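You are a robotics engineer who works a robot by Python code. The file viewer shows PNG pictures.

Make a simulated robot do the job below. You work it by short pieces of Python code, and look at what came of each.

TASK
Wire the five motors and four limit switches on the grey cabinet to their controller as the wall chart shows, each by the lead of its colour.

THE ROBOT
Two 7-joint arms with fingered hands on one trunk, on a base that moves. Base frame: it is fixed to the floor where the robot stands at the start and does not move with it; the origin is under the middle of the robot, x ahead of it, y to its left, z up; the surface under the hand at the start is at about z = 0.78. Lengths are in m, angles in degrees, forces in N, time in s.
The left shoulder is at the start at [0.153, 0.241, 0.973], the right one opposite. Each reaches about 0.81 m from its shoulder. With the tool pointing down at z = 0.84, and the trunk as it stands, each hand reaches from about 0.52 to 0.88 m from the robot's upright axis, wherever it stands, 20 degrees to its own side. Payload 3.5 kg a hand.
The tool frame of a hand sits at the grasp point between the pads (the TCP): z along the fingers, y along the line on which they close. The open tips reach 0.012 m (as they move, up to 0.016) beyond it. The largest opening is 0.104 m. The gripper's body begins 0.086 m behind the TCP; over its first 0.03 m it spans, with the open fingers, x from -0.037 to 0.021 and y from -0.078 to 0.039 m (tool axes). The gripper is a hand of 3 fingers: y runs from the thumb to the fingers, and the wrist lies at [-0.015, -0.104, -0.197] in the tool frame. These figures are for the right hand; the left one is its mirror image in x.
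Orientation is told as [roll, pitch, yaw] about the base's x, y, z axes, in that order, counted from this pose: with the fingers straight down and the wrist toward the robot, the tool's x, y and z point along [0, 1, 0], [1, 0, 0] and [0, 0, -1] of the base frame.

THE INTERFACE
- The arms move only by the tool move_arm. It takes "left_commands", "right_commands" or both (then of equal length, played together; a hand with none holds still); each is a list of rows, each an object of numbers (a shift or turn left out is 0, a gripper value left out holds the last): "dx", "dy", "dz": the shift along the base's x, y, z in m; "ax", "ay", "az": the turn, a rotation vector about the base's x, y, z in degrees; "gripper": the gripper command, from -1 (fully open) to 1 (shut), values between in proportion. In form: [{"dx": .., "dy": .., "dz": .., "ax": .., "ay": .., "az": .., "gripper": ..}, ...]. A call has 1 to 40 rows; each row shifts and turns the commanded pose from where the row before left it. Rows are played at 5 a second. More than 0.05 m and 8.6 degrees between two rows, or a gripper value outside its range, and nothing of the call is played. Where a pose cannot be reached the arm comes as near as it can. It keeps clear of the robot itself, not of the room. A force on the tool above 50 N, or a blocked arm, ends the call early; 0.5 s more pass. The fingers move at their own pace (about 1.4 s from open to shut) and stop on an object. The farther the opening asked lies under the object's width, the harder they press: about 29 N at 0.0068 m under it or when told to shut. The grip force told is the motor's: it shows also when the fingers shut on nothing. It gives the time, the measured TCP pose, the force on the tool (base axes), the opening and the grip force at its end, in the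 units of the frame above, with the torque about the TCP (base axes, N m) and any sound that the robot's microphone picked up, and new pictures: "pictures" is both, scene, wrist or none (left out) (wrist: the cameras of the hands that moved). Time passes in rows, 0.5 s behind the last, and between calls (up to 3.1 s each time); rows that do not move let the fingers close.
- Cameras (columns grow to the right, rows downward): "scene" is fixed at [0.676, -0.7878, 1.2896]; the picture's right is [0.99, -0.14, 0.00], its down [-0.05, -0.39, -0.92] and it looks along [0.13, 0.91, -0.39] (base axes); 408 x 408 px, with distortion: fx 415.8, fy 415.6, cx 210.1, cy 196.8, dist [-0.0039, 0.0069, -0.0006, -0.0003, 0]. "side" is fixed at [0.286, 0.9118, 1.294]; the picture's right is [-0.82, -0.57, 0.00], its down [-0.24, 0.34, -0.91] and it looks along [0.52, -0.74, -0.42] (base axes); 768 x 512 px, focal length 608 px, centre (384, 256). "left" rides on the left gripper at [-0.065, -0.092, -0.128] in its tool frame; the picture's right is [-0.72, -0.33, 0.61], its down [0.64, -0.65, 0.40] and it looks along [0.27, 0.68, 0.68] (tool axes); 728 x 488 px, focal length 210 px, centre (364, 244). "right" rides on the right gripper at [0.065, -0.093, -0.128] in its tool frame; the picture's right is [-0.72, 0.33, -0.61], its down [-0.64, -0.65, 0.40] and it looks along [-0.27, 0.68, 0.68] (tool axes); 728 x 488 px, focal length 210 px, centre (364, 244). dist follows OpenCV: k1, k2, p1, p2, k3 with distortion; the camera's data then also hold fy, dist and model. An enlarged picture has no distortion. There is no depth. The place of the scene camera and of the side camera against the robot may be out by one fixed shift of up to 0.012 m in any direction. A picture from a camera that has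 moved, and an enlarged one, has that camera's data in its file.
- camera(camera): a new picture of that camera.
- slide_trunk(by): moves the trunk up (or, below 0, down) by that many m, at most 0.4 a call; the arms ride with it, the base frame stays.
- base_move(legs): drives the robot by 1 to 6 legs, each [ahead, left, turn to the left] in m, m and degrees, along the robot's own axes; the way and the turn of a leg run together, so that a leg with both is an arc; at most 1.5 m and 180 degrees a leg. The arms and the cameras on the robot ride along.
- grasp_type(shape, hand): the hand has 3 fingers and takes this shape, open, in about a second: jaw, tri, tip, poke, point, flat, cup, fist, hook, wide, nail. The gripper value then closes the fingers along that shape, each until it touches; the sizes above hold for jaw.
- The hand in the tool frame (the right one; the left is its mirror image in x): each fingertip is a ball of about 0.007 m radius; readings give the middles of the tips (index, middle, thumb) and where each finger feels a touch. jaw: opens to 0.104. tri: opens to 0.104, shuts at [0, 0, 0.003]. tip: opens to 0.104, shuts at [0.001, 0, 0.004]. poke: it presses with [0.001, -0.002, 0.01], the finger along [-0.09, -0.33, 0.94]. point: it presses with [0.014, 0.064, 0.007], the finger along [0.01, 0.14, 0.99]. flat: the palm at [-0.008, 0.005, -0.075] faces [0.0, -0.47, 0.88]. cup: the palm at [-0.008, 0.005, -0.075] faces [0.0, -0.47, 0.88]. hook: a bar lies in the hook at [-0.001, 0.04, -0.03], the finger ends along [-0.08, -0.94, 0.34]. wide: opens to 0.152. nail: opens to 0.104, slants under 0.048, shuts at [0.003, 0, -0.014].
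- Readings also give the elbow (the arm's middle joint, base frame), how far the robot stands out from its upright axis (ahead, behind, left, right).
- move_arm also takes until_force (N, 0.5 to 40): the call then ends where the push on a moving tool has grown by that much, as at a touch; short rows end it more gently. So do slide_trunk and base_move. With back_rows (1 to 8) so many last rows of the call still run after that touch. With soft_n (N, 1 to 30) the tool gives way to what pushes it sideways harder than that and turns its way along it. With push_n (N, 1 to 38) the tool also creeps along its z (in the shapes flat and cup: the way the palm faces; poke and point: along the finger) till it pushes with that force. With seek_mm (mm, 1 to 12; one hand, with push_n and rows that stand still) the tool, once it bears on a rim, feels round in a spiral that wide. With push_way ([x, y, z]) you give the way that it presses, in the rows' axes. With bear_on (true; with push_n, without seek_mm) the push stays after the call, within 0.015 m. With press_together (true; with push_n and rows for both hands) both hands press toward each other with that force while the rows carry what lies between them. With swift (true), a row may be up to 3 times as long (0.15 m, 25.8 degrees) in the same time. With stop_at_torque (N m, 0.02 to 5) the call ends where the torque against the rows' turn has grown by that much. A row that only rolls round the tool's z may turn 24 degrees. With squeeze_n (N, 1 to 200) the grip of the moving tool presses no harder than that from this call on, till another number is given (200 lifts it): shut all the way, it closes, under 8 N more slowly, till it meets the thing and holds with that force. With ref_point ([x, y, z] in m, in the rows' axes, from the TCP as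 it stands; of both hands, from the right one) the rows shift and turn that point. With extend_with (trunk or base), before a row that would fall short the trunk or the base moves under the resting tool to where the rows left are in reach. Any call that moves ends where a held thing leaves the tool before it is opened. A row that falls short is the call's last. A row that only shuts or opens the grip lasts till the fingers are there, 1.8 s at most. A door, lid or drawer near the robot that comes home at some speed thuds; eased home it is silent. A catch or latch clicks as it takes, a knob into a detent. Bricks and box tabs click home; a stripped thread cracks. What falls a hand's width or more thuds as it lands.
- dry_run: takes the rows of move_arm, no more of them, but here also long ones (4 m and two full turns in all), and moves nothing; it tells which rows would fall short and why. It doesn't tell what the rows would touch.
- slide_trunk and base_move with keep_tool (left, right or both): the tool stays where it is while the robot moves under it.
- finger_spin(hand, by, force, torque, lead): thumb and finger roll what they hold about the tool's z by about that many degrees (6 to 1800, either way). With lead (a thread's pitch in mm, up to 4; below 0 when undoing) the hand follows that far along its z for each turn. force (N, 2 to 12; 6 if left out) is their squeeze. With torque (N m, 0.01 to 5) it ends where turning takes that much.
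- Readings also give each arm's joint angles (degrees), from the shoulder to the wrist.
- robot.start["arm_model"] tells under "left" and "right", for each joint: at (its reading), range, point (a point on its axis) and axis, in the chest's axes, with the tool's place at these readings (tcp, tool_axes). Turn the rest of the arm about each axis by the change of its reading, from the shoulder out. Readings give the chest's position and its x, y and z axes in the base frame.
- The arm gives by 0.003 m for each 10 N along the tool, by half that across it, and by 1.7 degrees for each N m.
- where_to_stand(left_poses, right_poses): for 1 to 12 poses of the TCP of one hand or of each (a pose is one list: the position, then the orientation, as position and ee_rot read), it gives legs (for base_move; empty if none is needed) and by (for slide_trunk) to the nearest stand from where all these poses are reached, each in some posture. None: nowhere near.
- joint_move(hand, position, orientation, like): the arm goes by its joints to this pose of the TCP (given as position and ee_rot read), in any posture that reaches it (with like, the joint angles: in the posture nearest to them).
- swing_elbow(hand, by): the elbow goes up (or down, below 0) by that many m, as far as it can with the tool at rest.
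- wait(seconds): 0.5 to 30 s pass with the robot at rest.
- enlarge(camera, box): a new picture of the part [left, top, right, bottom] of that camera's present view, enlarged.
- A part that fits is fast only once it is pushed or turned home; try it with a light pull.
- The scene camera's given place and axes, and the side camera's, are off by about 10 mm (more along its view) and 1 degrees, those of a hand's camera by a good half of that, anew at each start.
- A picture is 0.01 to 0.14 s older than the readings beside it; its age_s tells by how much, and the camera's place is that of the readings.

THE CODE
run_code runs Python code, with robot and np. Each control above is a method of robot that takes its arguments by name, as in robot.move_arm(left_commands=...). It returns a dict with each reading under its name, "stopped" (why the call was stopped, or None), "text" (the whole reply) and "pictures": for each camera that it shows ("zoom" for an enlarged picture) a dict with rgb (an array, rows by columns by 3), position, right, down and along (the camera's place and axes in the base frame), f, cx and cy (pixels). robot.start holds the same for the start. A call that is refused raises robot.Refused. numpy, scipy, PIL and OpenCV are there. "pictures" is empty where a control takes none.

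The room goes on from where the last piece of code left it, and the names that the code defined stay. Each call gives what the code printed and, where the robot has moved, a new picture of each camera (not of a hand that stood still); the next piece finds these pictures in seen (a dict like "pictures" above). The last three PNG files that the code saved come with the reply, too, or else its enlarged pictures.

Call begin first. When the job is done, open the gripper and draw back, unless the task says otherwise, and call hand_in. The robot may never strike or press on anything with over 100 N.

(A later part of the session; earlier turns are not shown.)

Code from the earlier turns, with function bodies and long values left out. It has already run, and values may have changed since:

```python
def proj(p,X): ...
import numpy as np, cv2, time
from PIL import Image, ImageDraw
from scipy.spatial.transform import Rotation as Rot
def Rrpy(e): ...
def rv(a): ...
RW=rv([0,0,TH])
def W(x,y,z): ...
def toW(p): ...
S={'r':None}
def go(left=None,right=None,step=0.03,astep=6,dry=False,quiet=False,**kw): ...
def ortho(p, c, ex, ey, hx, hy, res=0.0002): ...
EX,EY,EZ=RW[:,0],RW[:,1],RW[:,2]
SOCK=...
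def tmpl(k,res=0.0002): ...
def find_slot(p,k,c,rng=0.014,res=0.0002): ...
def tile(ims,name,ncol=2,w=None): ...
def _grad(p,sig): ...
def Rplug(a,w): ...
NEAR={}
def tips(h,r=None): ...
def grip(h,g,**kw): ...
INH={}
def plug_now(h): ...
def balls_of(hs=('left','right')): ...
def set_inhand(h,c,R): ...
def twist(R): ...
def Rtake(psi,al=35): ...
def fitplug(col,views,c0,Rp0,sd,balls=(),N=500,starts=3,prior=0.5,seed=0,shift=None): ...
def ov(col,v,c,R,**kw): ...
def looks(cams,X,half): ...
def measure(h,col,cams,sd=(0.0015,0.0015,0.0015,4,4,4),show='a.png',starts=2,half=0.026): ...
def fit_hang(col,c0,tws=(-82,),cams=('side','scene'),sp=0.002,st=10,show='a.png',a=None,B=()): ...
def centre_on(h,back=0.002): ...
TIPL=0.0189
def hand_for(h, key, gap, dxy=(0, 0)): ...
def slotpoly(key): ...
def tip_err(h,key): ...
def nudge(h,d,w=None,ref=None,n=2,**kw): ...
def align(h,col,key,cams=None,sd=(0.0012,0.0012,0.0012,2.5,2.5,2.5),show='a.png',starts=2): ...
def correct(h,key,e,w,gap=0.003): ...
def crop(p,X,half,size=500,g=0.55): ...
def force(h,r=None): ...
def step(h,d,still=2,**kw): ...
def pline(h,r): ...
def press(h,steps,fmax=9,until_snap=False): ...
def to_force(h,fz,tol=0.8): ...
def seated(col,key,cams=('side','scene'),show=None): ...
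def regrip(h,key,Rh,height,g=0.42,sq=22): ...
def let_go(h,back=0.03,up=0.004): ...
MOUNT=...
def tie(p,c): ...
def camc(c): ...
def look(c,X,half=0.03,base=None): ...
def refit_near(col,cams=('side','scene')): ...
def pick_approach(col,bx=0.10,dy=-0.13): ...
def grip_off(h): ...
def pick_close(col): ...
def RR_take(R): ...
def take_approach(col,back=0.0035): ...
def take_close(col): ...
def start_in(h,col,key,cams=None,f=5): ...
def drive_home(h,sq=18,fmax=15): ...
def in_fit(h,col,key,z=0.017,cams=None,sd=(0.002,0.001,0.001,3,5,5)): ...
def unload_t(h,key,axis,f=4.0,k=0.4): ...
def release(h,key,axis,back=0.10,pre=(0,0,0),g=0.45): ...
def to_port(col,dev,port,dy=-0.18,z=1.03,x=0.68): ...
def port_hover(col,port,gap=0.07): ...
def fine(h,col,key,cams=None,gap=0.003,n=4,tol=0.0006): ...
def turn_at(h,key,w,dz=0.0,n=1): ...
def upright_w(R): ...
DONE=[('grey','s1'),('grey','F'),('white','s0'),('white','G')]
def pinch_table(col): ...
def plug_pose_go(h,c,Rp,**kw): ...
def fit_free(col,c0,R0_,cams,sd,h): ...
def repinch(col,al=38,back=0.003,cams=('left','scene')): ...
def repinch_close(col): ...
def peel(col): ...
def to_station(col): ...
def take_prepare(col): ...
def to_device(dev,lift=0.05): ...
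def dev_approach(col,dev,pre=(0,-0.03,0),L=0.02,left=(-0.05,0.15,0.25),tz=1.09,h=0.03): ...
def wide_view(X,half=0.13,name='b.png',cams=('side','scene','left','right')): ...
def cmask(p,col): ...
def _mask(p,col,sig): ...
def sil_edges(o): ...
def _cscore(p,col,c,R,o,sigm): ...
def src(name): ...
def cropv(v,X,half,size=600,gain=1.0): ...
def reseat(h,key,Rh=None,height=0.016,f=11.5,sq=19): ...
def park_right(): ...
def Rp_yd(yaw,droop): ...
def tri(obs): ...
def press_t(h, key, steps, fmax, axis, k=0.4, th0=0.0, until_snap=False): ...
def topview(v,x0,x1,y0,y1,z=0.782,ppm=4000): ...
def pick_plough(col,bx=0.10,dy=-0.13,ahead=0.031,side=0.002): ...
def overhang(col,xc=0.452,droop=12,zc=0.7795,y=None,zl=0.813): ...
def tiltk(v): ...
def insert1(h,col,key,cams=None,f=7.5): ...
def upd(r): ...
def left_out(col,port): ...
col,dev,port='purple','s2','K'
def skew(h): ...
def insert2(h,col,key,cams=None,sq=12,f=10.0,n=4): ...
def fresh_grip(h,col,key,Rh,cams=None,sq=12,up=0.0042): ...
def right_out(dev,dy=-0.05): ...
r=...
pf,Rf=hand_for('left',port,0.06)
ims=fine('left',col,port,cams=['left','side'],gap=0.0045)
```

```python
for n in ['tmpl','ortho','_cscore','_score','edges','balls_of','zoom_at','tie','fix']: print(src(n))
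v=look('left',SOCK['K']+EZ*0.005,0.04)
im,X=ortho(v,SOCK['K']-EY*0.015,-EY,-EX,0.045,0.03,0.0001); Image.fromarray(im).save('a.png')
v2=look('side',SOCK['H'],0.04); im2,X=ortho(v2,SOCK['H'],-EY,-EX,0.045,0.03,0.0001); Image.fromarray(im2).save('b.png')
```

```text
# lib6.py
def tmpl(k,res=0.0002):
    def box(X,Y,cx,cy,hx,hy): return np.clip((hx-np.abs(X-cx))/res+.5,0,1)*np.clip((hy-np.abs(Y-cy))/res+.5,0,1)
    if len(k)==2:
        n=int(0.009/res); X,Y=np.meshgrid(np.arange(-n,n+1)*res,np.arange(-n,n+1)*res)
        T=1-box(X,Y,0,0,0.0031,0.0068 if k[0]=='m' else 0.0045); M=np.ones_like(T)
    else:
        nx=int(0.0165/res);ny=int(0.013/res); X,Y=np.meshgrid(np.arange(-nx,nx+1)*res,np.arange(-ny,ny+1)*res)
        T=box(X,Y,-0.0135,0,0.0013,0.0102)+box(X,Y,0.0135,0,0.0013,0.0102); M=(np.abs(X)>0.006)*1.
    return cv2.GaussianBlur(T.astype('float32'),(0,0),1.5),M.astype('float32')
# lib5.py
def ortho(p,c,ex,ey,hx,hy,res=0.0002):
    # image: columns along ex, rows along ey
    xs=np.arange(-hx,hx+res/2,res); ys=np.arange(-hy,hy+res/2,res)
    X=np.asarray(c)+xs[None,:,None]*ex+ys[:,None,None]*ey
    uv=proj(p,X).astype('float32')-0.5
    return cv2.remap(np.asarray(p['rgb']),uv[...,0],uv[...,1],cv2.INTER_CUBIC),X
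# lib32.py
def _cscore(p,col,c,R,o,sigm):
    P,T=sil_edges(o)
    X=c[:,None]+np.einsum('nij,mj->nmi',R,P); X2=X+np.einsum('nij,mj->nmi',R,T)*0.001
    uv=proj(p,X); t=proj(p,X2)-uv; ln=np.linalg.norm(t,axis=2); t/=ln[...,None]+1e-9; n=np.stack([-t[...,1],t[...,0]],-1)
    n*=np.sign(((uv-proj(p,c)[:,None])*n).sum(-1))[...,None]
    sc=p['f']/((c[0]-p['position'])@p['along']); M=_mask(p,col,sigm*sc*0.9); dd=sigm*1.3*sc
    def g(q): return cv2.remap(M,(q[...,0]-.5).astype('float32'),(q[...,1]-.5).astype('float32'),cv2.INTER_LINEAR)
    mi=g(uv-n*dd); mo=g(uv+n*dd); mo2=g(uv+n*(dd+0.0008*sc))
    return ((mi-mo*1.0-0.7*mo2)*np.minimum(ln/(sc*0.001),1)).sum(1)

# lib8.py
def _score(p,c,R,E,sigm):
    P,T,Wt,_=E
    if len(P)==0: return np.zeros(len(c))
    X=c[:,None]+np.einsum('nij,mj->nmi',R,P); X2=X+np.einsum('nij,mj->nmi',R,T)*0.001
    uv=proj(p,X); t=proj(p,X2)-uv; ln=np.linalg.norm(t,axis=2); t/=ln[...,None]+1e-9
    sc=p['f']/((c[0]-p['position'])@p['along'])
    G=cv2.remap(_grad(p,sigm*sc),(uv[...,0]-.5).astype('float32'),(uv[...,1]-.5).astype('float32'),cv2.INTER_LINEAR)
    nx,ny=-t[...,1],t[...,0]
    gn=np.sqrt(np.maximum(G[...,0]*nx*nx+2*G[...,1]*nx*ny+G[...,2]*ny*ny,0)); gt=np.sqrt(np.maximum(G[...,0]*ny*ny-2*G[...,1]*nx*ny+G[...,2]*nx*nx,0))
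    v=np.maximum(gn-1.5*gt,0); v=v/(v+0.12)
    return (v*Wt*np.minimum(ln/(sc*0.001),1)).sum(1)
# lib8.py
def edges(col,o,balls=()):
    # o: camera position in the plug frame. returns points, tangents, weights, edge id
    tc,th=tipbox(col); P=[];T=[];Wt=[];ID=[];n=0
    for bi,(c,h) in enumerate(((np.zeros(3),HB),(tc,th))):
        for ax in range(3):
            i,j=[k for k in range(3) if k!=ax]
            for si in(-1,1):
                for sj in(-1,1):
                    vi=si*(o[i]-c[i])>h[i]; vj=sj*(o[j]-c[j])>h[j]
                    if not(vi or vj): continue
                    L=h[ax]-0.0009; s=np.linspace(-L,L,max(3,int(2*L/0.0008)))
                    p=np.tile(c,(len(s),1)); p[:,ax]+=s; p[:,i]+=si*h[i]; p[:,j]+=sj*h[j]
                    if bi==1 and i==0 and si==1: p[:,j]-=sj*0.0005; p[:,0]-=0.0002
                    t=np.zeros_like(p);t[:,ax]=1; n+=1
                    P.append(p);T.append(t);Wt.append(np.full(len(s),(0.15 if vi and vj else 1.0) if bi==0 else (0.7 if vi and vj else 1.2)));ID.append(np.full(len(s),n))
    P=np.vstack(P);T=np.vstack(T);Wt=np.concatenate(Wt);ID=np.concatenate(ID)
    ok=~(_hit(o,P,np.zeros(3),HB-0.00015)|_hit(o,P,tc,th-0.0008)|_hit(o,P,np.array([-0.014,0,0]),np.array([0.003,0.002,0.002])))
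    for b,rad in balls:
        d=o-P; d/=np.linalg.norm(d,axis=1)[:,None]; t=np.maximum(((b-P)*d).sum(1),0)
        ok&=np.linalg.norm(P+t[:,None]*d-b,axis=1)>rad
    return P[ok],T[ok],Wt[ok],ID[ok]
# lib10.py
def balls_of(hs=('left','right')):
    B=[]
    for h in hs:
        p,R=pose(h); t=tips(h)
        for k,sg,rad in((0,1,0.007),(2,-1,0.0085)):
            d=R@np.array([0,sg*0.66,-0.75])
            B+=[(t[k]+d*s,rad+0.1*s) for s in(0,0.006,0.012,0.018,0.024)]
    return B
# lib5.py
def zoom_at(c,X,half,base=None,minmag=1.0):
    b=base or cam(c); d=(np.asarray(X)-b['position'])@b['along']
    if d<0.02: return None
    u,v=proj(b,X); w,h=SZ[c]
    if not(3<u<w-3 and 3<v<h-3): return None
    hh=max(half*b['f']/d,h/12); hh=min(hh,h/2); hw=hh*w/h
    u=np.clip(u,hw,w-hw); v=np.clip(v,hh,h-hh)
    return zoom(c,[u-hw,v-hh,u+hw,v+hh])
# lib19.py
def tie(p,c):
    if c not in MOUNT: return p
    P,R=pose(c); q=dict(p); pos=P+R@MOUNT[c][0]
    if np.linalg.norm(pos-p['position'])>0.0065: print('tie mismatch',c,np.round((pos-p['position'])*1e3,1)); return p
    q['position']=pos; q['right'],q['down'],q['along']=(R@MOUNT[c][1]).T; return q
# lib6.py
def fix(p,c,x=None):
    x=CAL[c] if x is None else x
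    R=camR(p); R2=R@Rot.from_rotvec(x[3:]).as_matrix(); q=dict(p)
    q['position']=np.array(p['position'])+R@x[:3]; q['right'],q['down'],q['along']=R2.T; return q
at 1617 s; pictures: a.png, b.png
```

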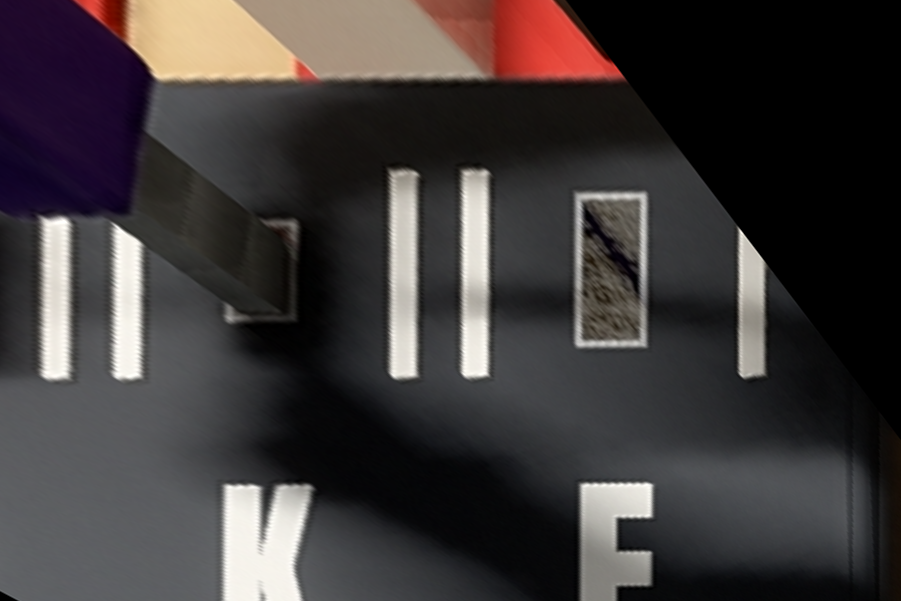

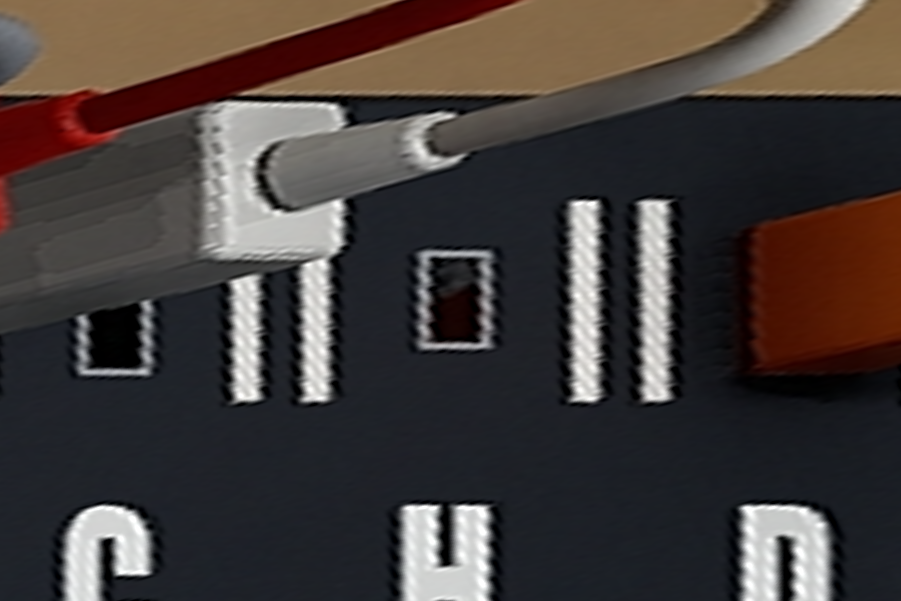

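```python
code='''
_tmpl0=globals().get('_tmpl0',tmpl)
def tmpl(k,res=0.0002):
    if len(k)==2: return _tmpl0(k,res)
    def box(X,Y,cx,cy,hx,hy): return np.clip((hx-np.abs(X-cx))/res+.5,0,1)*np.clip((hy-np.abs(Y-cy))/res+.5,0,1)
    nx=int(0.025/res);ny=int(0.015/res); X,Y=np.meshgrid(np.arange(-nx,nx+1)*res,np.arange(-ny,ny+1)*res)
    xs=[-0.0206,-0.0136,0.0136,0.0206]; xs=xs[:3] if k=='E' else xs[1:] if k=='A' else xs
    T=sum(box(X,Y,x,0,0.0014,0.0102) for x in xs); M=((np.abs(X)>0.009)&(Y>0.002))*1.
    return cv2.GaussianBlur(T.astype('float32'),(0,0),1.5),M.astype('float32')
def valid_mask(v,key):
    H,Wd=np.asarray(v['rgb']).shape[:2]; m=np.ones((H,Wd),'float32'); d0=np.linalg.norm(SOCK[key]-v['position'])
    for _,k in DONE:
        if k==key or np.linalg.norm(SOCK[k]-v['position'])>d0-0.005 or (SOCK[k]-v['position'])@v['along']<0.03: continue
        for hx,hy,z0,z1 in((0.0082,0.0067,0,0.023),(0.004,0.004,0.02,0.03),(0.003,0.003,0.03,0.048)):
            P=np.array([SOCK[k]+EX*a*hx+EY*b*hy+EZ*z for a in(-1,1) for b in(-1,1) for z in(z0,z1)])
            cv2.fillConvexPoly(m,cv2.convexHull(np.clip(proj(v,P),-3000,3000).astype('int32')),0)
    v['valid']=m
def _vm(p,uv):
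    return cv2.remap(p['valid'],(uv[...,0]-.5).astype('float32'),(uv[...,1]-.5).astype('float32'),cv2.INTER_NEAREST) if 'valid' in p else 1.0
def _cscore(p,col,c,R,o,sigm):
    P,T=sil_edges(o)
    X=c[:,None]+np.einsum('nij,mj->nmi',R,P); X2=X+np.einsum('nij,mj->nmi',R,T)*0.001
    uv=proj(p,X); t=proj(p,X2)-uv; ln=np.linalg.norm(t,axis=2); t/=ln[...,None]+1e-9; n=np.stack([-t[...,1],t[...,0]],-1)
    n*=np.sign(((uv-proj(p,c)[:,None])*n).sum(-1))[...,None]
    sc=p['f']/((c[0]-p['position'])@p['along']); M=_mask(p,col,sigm*sc*0.9); dd=sigm*1.3*sc
    def g(q): return cv2.remap(M,(q[...,0]-.5).astype('float32'),(q[...,1]-.5).astype('float32'),cv2.INTER_LINEAR)
    mi=g(uv-n*dd); mo=g(uv+n*dd); mo2=g(uv+n*(dd+0.0008*sc)); s=mi-mo*1.0-0.7*mo2; vm=_vm(p,uv)
    return ((s*vm+0.3*(1-vm))*np.minimum(ln/(sc*0.001),1)).sum(1)
def _score(p,c,R,E,sigm):
    P,T,Wt,_=E
    if len(P)==0: return np.zeros(len(c))
    X=c[:,None]+np.einsum('nij,mj->nmi',R,P); X2=X+np.einsum('nij,mj->nmi',R,T)*0.001
    uv=proj(p,X); t=proj(p,X2)-uv; ln=np.linalg.norm(t,axis=2); t/=ln[...,None]+1e-9
    sc=p['f']/((c[0]-p['position'])@p['along'])
    G=cv2.remap(_grad(p,sigm*sc),(uv[...,0]-.5).astype('float32'),(uv[...,1]-.5).astype('float32'),cv2.INTER_LINEAR)
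    nx,ny=-t[...,1],t[...,0]
    gn=np.sqrt(np.maximum(G[...,0]*nx*nx+2*G[...,1]*nx*ny+G[...,2]*ny*ny,0)); gt=np.sqrt(np.maximum(G[...,0]*ny*ny-2*G[...,1]*nx*ny+G[...,2]*nx*nx,0))
    v=np.maximum(gn-1.5*gt,0); v=v/(v+0.12); vm=_vm(p,uv)
    return ((v*vm+0.3*(1-vm))*Wt*np.minimum(ln/(sc*0.001),1)).sum(1)
def looks_at(cams,key):
    vs=looks(cams,SOCK[key]+EZ*0.012,0.03); sh=[]; info={}
    for v in vs:
        v['d']=np.zeros(3)
        if v['cam'] in MOUNT:
            if len(key)==1:
                P,s=find_slot(v,key,SOCK[key],0.0065); d=SOCK[key]-P; u=SOCK[key]-v['position']; u/=np.linalg.norm(u); d=d-u*(d@u)
                ok=s>0.7 and np.linalg.norm(d)<0.003; info[v['cam']]=(round(s,2),np.round(toW(d)*1e3,1).tolist())
                if ok: v['position']=v['position']+d; v['d']=d
                sh.append(0.0002 if ok else 0.001)
            else: sh.append(0.001)
        else: sh.append(0.0002)
        valid_mask(v,key)
    return vs,sh,info
def in_fit(h,col,key,z=0.017,cams=None,sd=(0.002,0.001,0.001,3,5,5)):
    cams=cams or [h,'side','scene']
    c0,Rp=plug_now(h); Rp=Rplug(-EZ,EX*np.sign(Rp[:,1]@EX)); vs,sh,info=looks_at(cams,key); B=balls_of([h])
    c,R,b=fitplug(col,vs,SOCK[key]+EZ*z,Rp,sd,B,starts=2,prior=0.5,shift=sh)
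    e=toW(c+R[:,0]*TIPL-SOCK[key])*1e3; print('tip now mm',np.round(e,1),'centre',np.round(toW(c-SOCK[key])*1e3,1),'axis',np.round(toW(R[:,0]),3),'twist',round(twist(R),1),[round(float(x[0])) for x in b],info)
    S['ims']=[ov(col,v,c,R,size=420,balls=B,extra=slotpoly(key)) for v in vs]; S['views']=vs
    return e,c,R
def align(h,col,key,cams=None,sd=(0.0012,0.0012,0.0012,2.5,2.5,2.5),show='a.png',starts=2):
    cams=cams or [h,'side','scene']
    c0,Rp=plug_now(h); vs=looks(cams,SOCK[key]+EZ*0.012,0.03); sh=[]; info={}
    for v in vs:
        if v['cam'] in('left','right'):
            P,s=find_slot(v,key,SOCK[key],0.0065); d=SOCK[key]-P; u=SOCK[key]-v['position']; u/=np.linalg.norm(u); d=d-u*(d@u)
            ok=s>0.65 and np.linalg.norm(d)<0.003; info[v['cam']]=(round(s,2),np.round(toW(d)*1e3,1).tolist())
            if ok: v['position']=v['position']+d
            if ok and v['cam']==h: c0=c0+d
            sh.append(0.0002 if ok else 0.0008)
        else: sh.append(0.0002)
        valid_mask(v,key)
    B=balls_of([h]); c,R,b=fitplug(col,vs,c0,Rp,sd,B,starts=starts,shift=sh)
    set_inhand(h,c,R); e=tip_err(h,key)
    Rt=Rplug(-EZ,EX*np.sign(R[:,1]@EX)); w=Rot.from_matrix(Rt@R.T).as_rotvec(degrees=True)
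    print('align',[round(float(x[0]),1) for x in b],info,'tip err mm',np.round(e*1e3,2),'rot fix',np.round(toW(w),1),'inhand',np.round(INH[h][0]*1e3,1))
    ims=[ov(col,v,c,R,half=0.028,size=420,extra=slotpoly(key),balls=B) for v in vs]
    if show: tile(ims,show,3)
    S['views']=vs; S['ims']=ims
    return e,w
'''
open('lib44.py','w').write(code); exec(code)
e,c,R=in_fit('left',col,port,z=0.0165,cams=['left','side'],sd=(0.002,0.001,0.001,3,4,4)); tile(S['ims'],'a.png',2)
```

```text
tip now mm [ 0.5  1.6 -1.6] centre [ 0.8  1.2 17.3] axis [-0.017  0.023 -1.   ] twist -1.8 [90, 90] {'left': (0.89, [-0.2, -0.4, -1.3])}
at 1617 s; pictures: a.png
```

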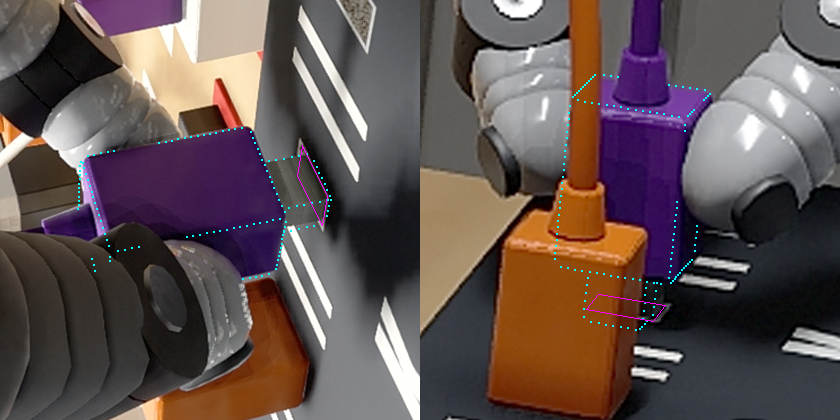

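```python
nudge('left',-EY*0.0007)
press_t('left',port,[0.0012]*3,7.8,*S['ins'][:2])
e=insert2('left',col,port,cams=['left','side'],sq=11,f=9.2,n=3); tile(S['ims'][-6:],'a.png',2); print(S['r']['left_fingertips'])
```

```text
z 0.8591 F [ 0.8 -0.3  7.1] gf 8.7 gap 0.0098  
  z 0.8604 F [ 0.6 -0.3  8.4] gf 9.1 gap 0.0099  
left tips [[-0.0012, 0.0112, 0.0038], [0.0096, -0.0014, -0.0584], [0.0, -0.0134, 0.0036]] gap 0.0102 gf 11.0 F [-0.1, -0.1, 7.5] {'left_touch': [[0.0001, 0.0066, 0.0043], None, [-0.0008, -0.0084, 0.0032]]}
  z 0.8577 F [-0.5  0.4 10.4] gf 10.7 gap 0.01  
tip now mm [ 0.2  0.9 -3.7] centre [ 0.9 -0.6 15.1] axis [-0.035  0.08  -0.996] twist -1.1 [87, 87] {'left': (0.83, [-0.9, 0.3, -0.8])}
upright [-4.6 -2.1  0. ]
  z 0.8568 F [ 0.4 -0.   8.9] gf 10.8 gap 0.0099  
  z 0.8565 F [0.2 0.4 9. ] gf 10.7 gap 0.0099  
   << heard snap >>
  z 0.8562 F [-0.6  0.5  7.5] gf 11.0 gap 0.0092 snap 
heard True
  z 0.8536 F [-0.3  0.3  8.2] gf 11.0 gap 0.0092  
  z 0.8531 F [-0.4  0.6  8.9] gf 10.9 gap 0.0092  
  z 0.8543 F [ 1.  -0.6 10.5] gf 11.0 gap 0.0091  
tip now mm [ 1.5  2.7 -7.2] centre [ 0.9  2.2 11.6] axis [ 0.034  0.023 -0.999] twist 3.4 [76, 76] {'left': (0.61, [0.5, -1.0, -1.7])}
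tips [[11.4, 0.8, 14.7], [-13.7, 1.2, 13.8]]
[[-0.0011, 0.0121, 0.0044], [0.0096, -0.0014, -0.0584], [-0.0003, -0.013, 0.0034]]
at 1624 s; pictures: scene, left, side, a.png
```

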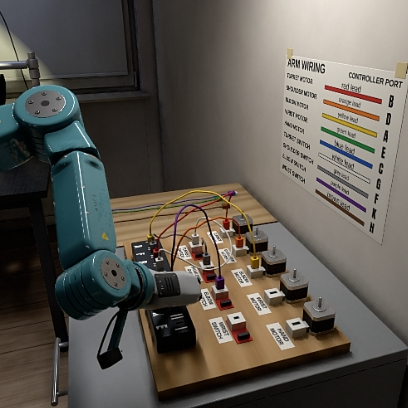

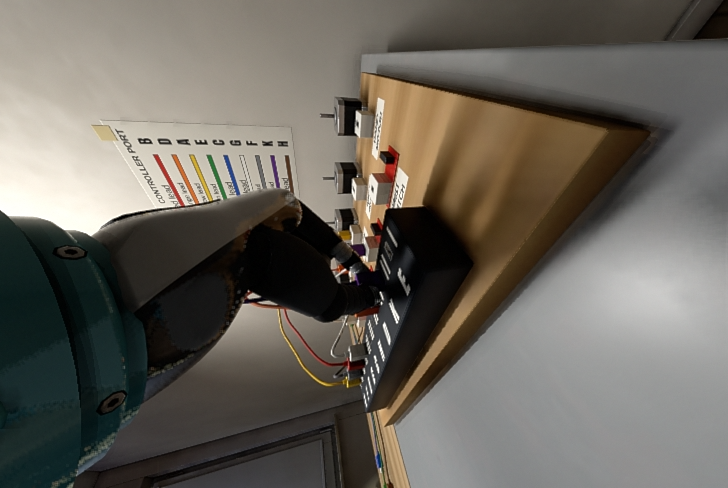

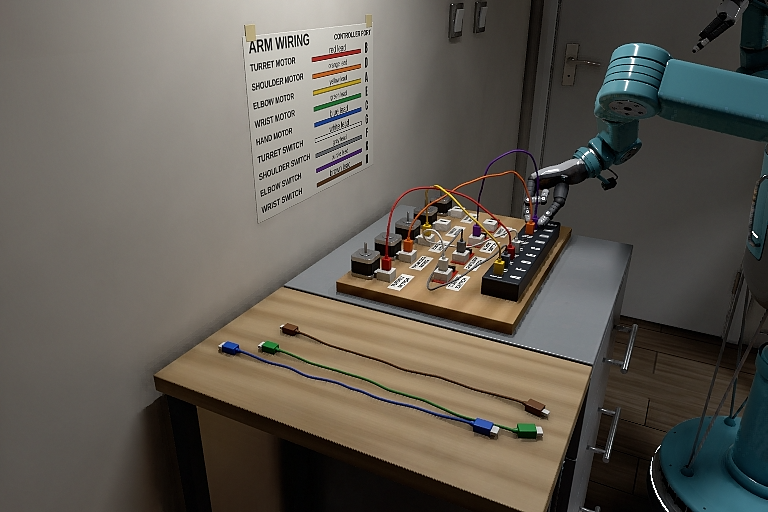

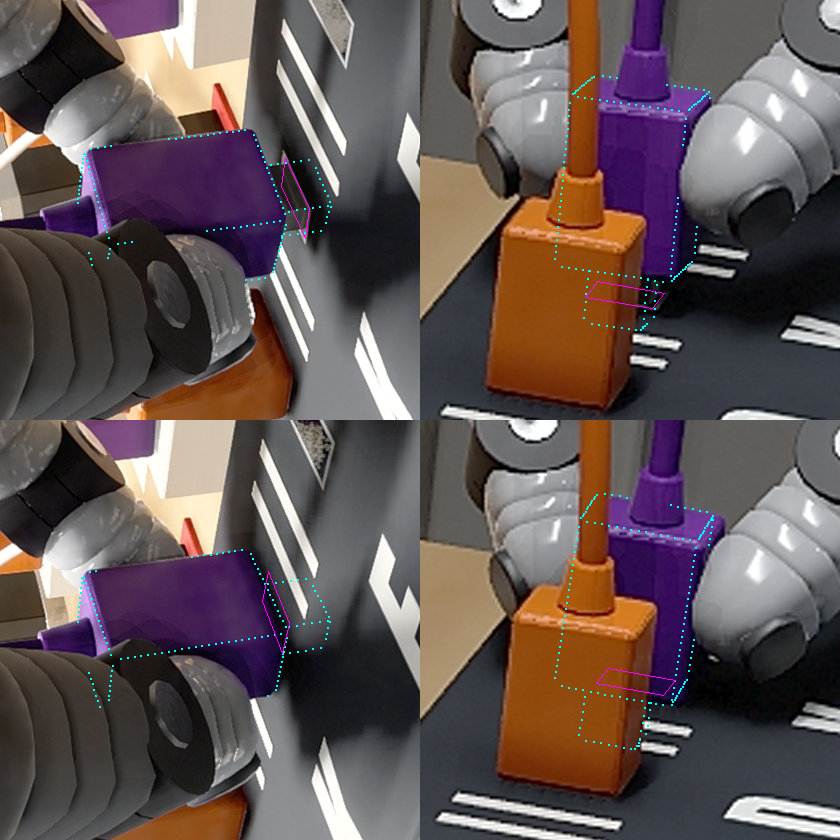

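```python
code='''
def seated(col,key,cams=('side','scene'),show=None):
    vs,sh,info=looks_at(cams,key)
    c,R,b=fitplug(col,vs,SOCK[key]+EZ*0.0115,Rplug(-EZ,EX),[0.001,0.0005,0.0005,2,2,2],shift=sh,starts=1)
    print('seat',col,key,'centre-socket mm',np.round(toW(c-SOCK[key])*1e3,2),'proud',round((c-SOCK[key])[2]*1e3-10.9,2),'rot',np.round(b[0][1][3:],1),'score',round(b[0][0]))
    ims=[ov(col,v,c,R,size=420) for v in vs]
    if show: tile(ims,show,3)
    return ims
'''
open('lib45.py','w').write(code); exec(code)
left_out(col,port); DONE.append(('purple','K'))
ims=seated('purple','K')+seated('purple','s2'); tile(ims,'a.png',4,w=360)
v=look('side',W(0.57,0.22,0.785),0.07); v2=look('side',W(0.88,0.22,0.785),0.08)
tile([topview(v,0.48,0.66,0.15,0.31),topview(v2,0.80,0.98,0.15,0.31)],'c.png',2)
wide_view(W(0.74,-0.25,0.93),0.16,cams=('side','scene'))
```

```text
z 0.8538 F [0.9 0.5 5.1] gf 10.7 gap 0.0091  
  z 0.8543 F [0.8 0.2 3. ] gf 10.9 gap 0.0091  
left tips [[0.0003, 0.0163, 0.0054], [0.0084, -0.0037, -0.0478], [0.0001, -0.0187, 0.0028]] gap 0.0179 gf 0.1 F [-0.4, -1.2, -0.6] {}
left W [ 0.5581 -0.2595  1.12  ] rpyW [15.  -0.2 -0.2] F [1.0, 1.3, -0.8] gap 0.0179 gf 0.0 q [156.3, 46.5, -100.9, 121.3, 95.1, -96.0, 64.1] elbW [ 0.36 -0.04  1.26]
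seat purple K centre-socket mm [-0.15 -0.06 10.77] proud -0.13 rot [ 0.7 -0.4 -0.1] score 113
seat purple s2 centre-socket mm [-0.34  0.3  11.54] proud 0.64 rot [-1.3 -0.2 -0.6] score 95
at 1639 s; pictures: scene, left, side, a.png, c.png, b.png
```

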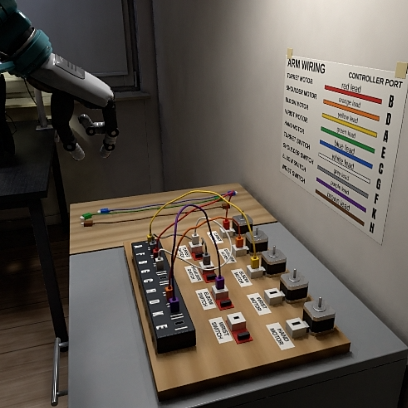

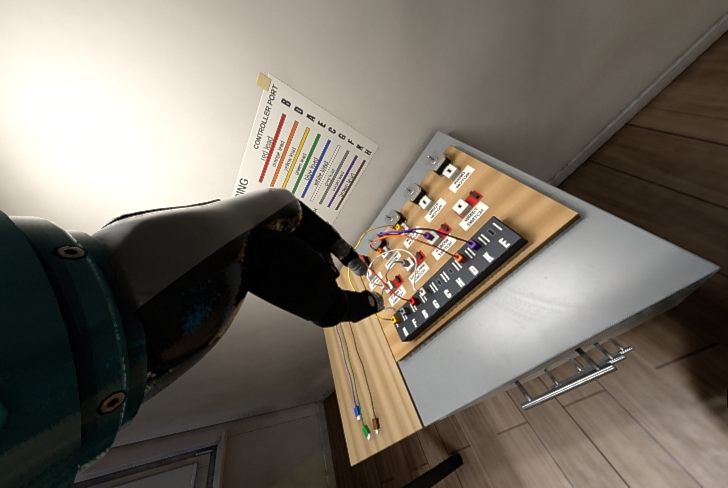

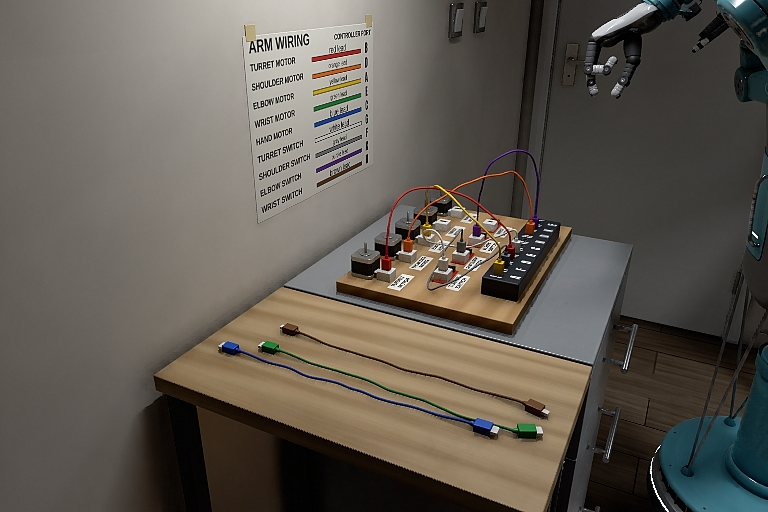

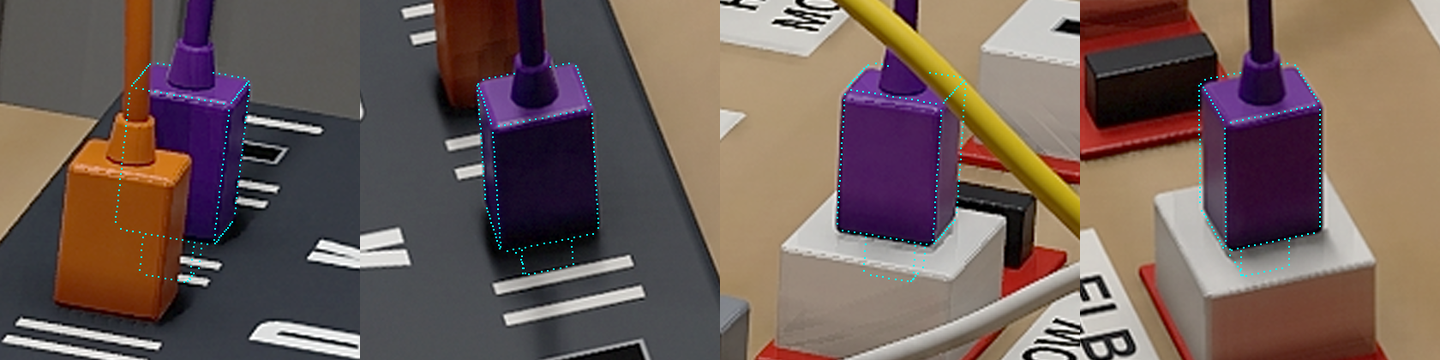

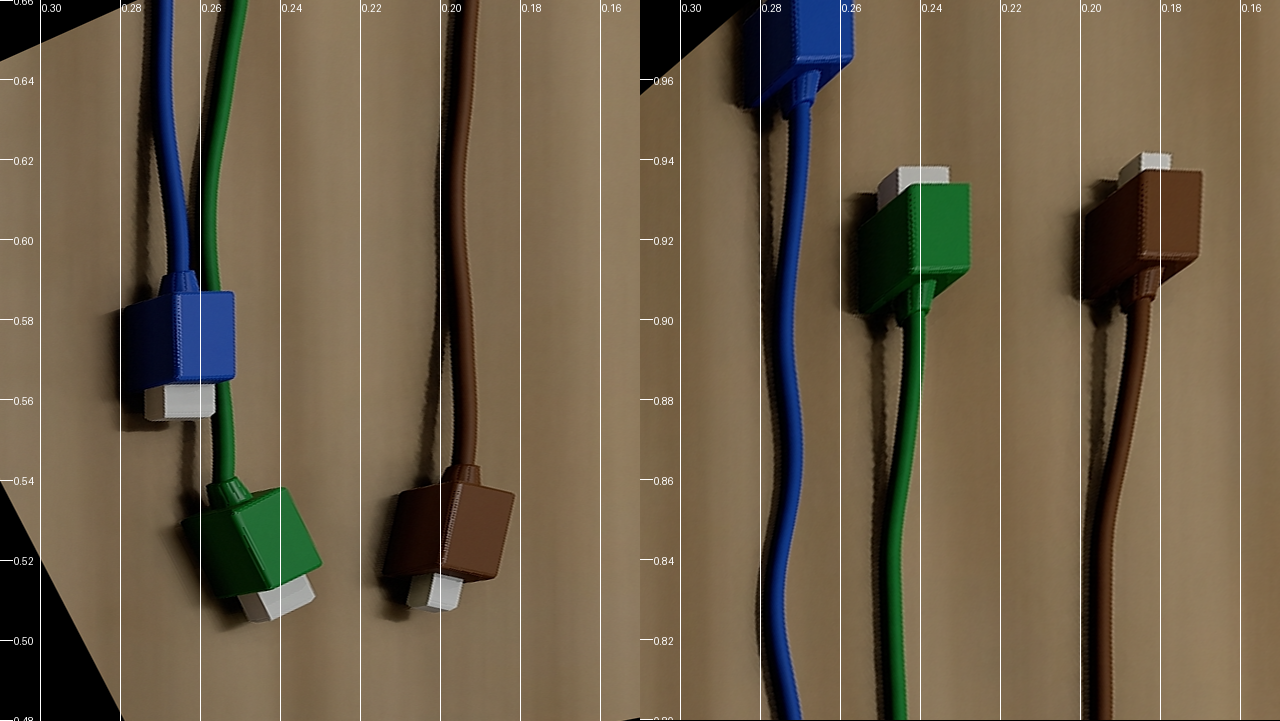

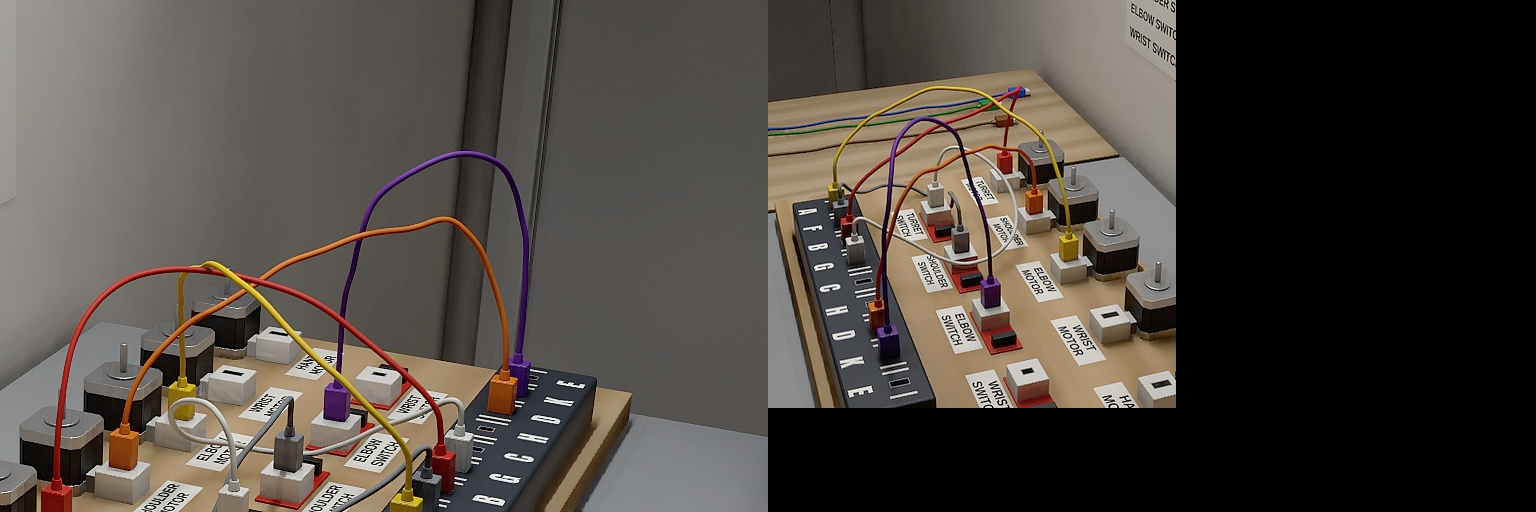

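```python
ims=[]
for cc_,(x,y,yaw) in dict(brown=(0.5245,0.2035,-10),green=(0.523,0.2515,25),blue=(0.573,0.270,0)).items():
    c0=W(x,y,0.786); a0=rv([0,0,yaw])@(-EX); vs=looks(['side','scene'],c0,0.03)
    c,R,b=fitplug(cc_,vs,c0,Rplug(a0,np.cross(EZ,a0)),[0.003,0.003,0.0002,0.3,0.3,7],starts=2,prior=0.3)
    print(cc_,toW(c),toW(R[:,0]),toW(R[:,2]),[round(x[0]) for x in b],toW(NEAR[cc_][1][:,1])); NEAR[cc_]=(c,R); ims+=[ov(cc_,v,c,R) for v in vs]
tile(ims,'a.png',2)
```

```text
brown [0.5254 0.2039 0.7859] [-0.9766  0.2149  0.0029] [0.0034 0.0022 1.    ] [145, 145] [-0.0345 -0.9994 -0.0019]
green [0.5233 0.2526 0.7859] [-0.8998 -0.4362  0.0059] [0.005  0.0033 1.    ] [140, 140] [ 0.0082 -1.     -0.002 ]
blue [0.573  0.2703 0.7858] [-0.9995 -0.0317  0.0009] [ 0.001  -0.0018  1.    ] [138, 138] [ 0.0022 -1.      0.0003]
at 1639 s; pictures: a.png
```

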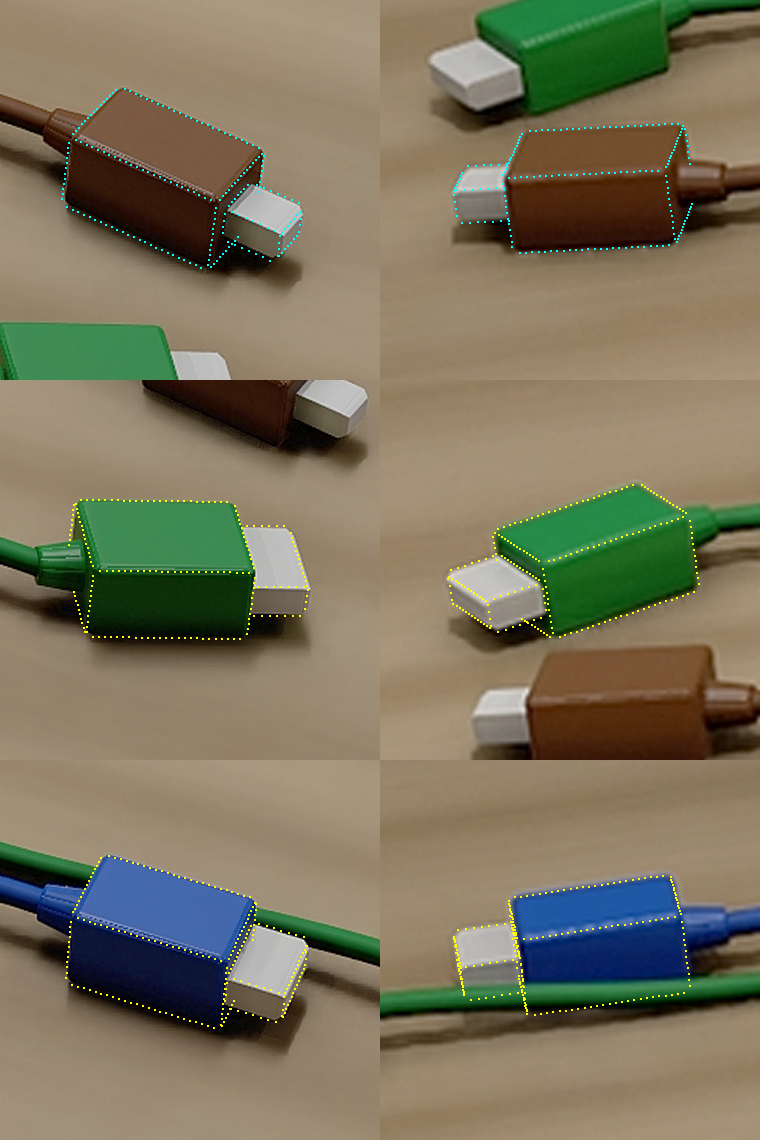

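```python
col,dev,port='brown','s3','H'
def held(h,w=0.021):
    t=S['r'][h+'_fingertips']; return t[0][1]-t[2][1]>w
pick_approach(col,dy=-0.15)
t=tips('left'); c,R=NEAR[col]; tp=(t[[0,2]]-c)@R*1e3; ims=[]
if abs(tp[:,0].mean()+3)<3.5 and abs(tp[:,1].mean())<4 and tp[:,2].max()<6:
    ims+=pinch_table(col)
    if held('left'):
        overhang(col,y=0.20)
        if held('left'):
            grip('left',0.3); step('left',np.zeros(3),4)
            ims+=repinch(col)
    tile(ims,'a.png',4)
```

```text
base [ 0.1086  0.0732 -0.2   ] None
left W [0.5534 0.2056 0.9806] rpyW [ -44.8   -0.2 -102.8] F [-0.3, -0.5, 0.5] gap 0.0179 gf 0.0 q [105.6, 28.0, -89.6, 67.9, 146.2, -104.1, -38.7] elbW [0.49 0.43 1.1 ]
left tips [[0.0005, 0.0208, 0.0042], [0.0094, -0.0044, -0.0471], [0.0005, -0.0213, 0.0031]] gap 0.0241 gf 0.1 F [-0.1, 0.2, -0.7] {}
left tips [[-0.0004, 0.0142, 0.0034], [0.0091, -0.0035, -0.0481], [-0.0001, -0.0157, 0.0022]] gap 0.0224 gf 0.1 F [0.1, -0.4, 0.3] {}
left W [0.5322 0.2018 0.8127] rpyW [ -44.9   -0.1 -102.6] F [0.0, -0.4, 0.5] gap 0.0197 gf 0.0 q [89.6, 28.0, -95.0, 68.7, 135.9, -92.0, -51.3] elbW [0.48 0.43 1.02]
left W [0.5274 0.2011 0.7919] rpyW [ -44.8    0.5 -102.2] F [0.0, -0.5, 1.0] gap 0.0198 gf 0.1 q [87.4, 27.6, -95.1, 67.9, 134.2, -90.6, -52.1] elbW [0.48 0.43 1.  ]
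STOPPED stopped in row 6 (left hand): the force on the tool changed by as much as was asked; the commanded pose now lies on the row's line, as far along as the tool got
tips-plug [[  0.3  20.5   2.3]
 [  1.  -16.6   4.9]] z [0.7883 0.7908] [[0.0046, 0.0188, 0.0109], None, None]
at 1658 s; pictures: scene, right, left, side
```

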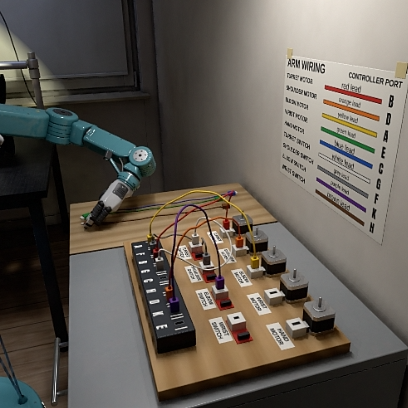

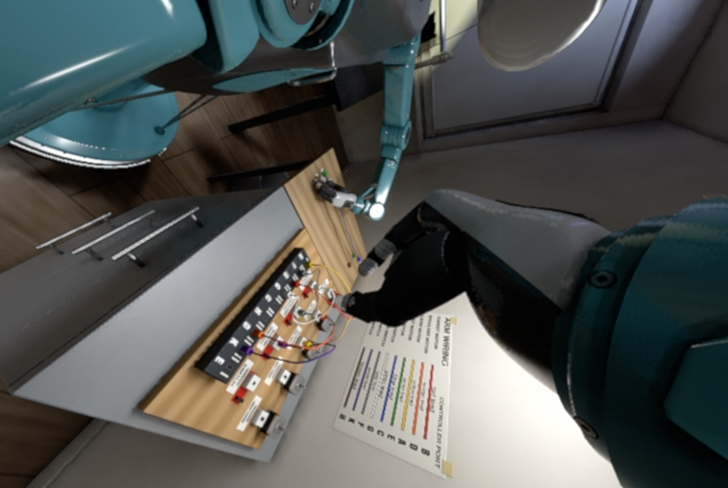

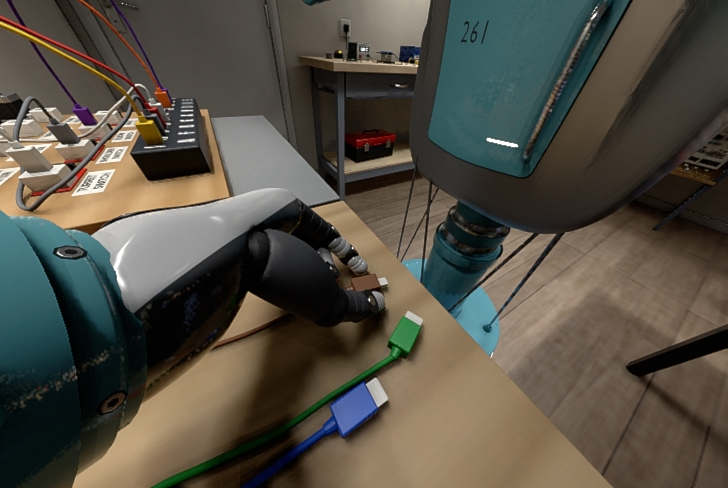

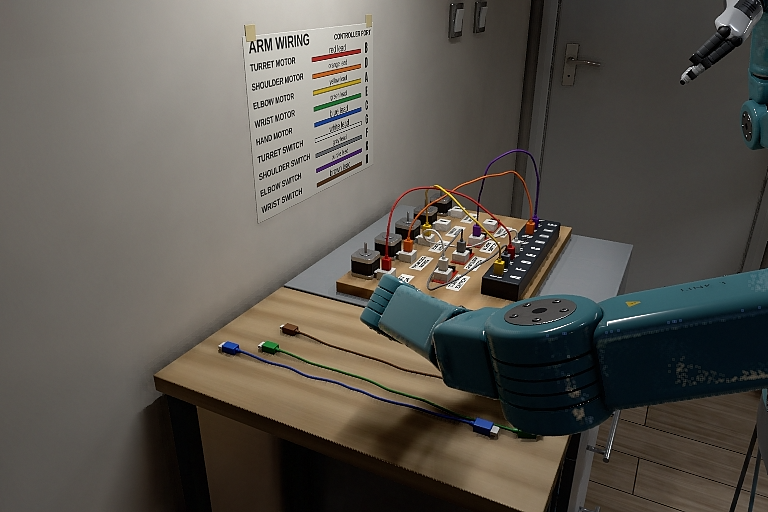

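```python
nudge('left',-R[:,0]*[1,1,0]*0.0025-R[:,1]*0.0015)
ims=pinch_table(col)
if held('left'):
    overhang(col,y=0.20)
    if held('left'):
        grip('left',0.3); step('left',np.zeros(3),4)
        ims+=repinch(col)
tile(ims,'a.png',4)
```

```text
left tips [[-0.0016, 0.0116, 0.005], [0.0087, -0.0035, -0.0471], [-0.0007, -0.0166, 0.0038]] gap 0.0076 gf 1.7 F [1.6, -0.6, 5.0] {'left_touch': [[0.0009, 0.0085, 0.0075], None, [0.0032, -0.0143, 0.0087]]}
z [0.7896 0.79  ]
fit [54.2] d [-1.4  2.1 -1.4  1.  -0.9 -1.6] alt [-1.4  2.1 -1.4  1.  -0.9 -1.6] inhand mm [ 0.9 -0.4  9.7] alpha -46.2 ay -1.9 shifts {}
grip off [-3.4 -1.   5.7]
left W [0.4578 0.1992 0.7875] rpyW [-31.8   1.  -87.4] F [-1.4, 0.5, 0.1] gap 0.0098 gf 3.8 q [87.7, 50.1, -96.8, 109.1, 121.2, -59.4, -33.9] elbW [0.41 0.53 1.02]
left tips [[0.0001, 0.0251, 0.0041], [0.0091, -0.0043, -0.0479], [-0.0002, -0.0274, 0.0032]] gap 0.0376 gf 0.0 F [-0.7, 0.2, 0.6] {}
free [0.4555 0.201  0.7708] axis [-0.9   0.02 -0.43] w [-0.03 -1.   -0.  ] [68, 68] {'scene': [-1.3, 0.2, 0.7]}
left W [0.4583 0.1999 0.7754] rpyW [-26.9   0.2 -91.6] F [-0.1, 0.5, 0.2] gap 0.0377 gf 0.0 q [86.9, 49.9, -96.8, 110.1, 117.6, -58.5, -37.9] elbW [0.42 0.53 1.02]
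free [0.4544 0.2003 0.7707] axis [-0.89  0.02 -0.45] w [-0.02 -1.    0.  ] [90, 90] {'scene': [-0.5, 0.6, 1.3]}
  e (a,w,t) mm [-0.7  0.8 -0.5]
at 1671 s; pictures: scene, left, side, a.png
```

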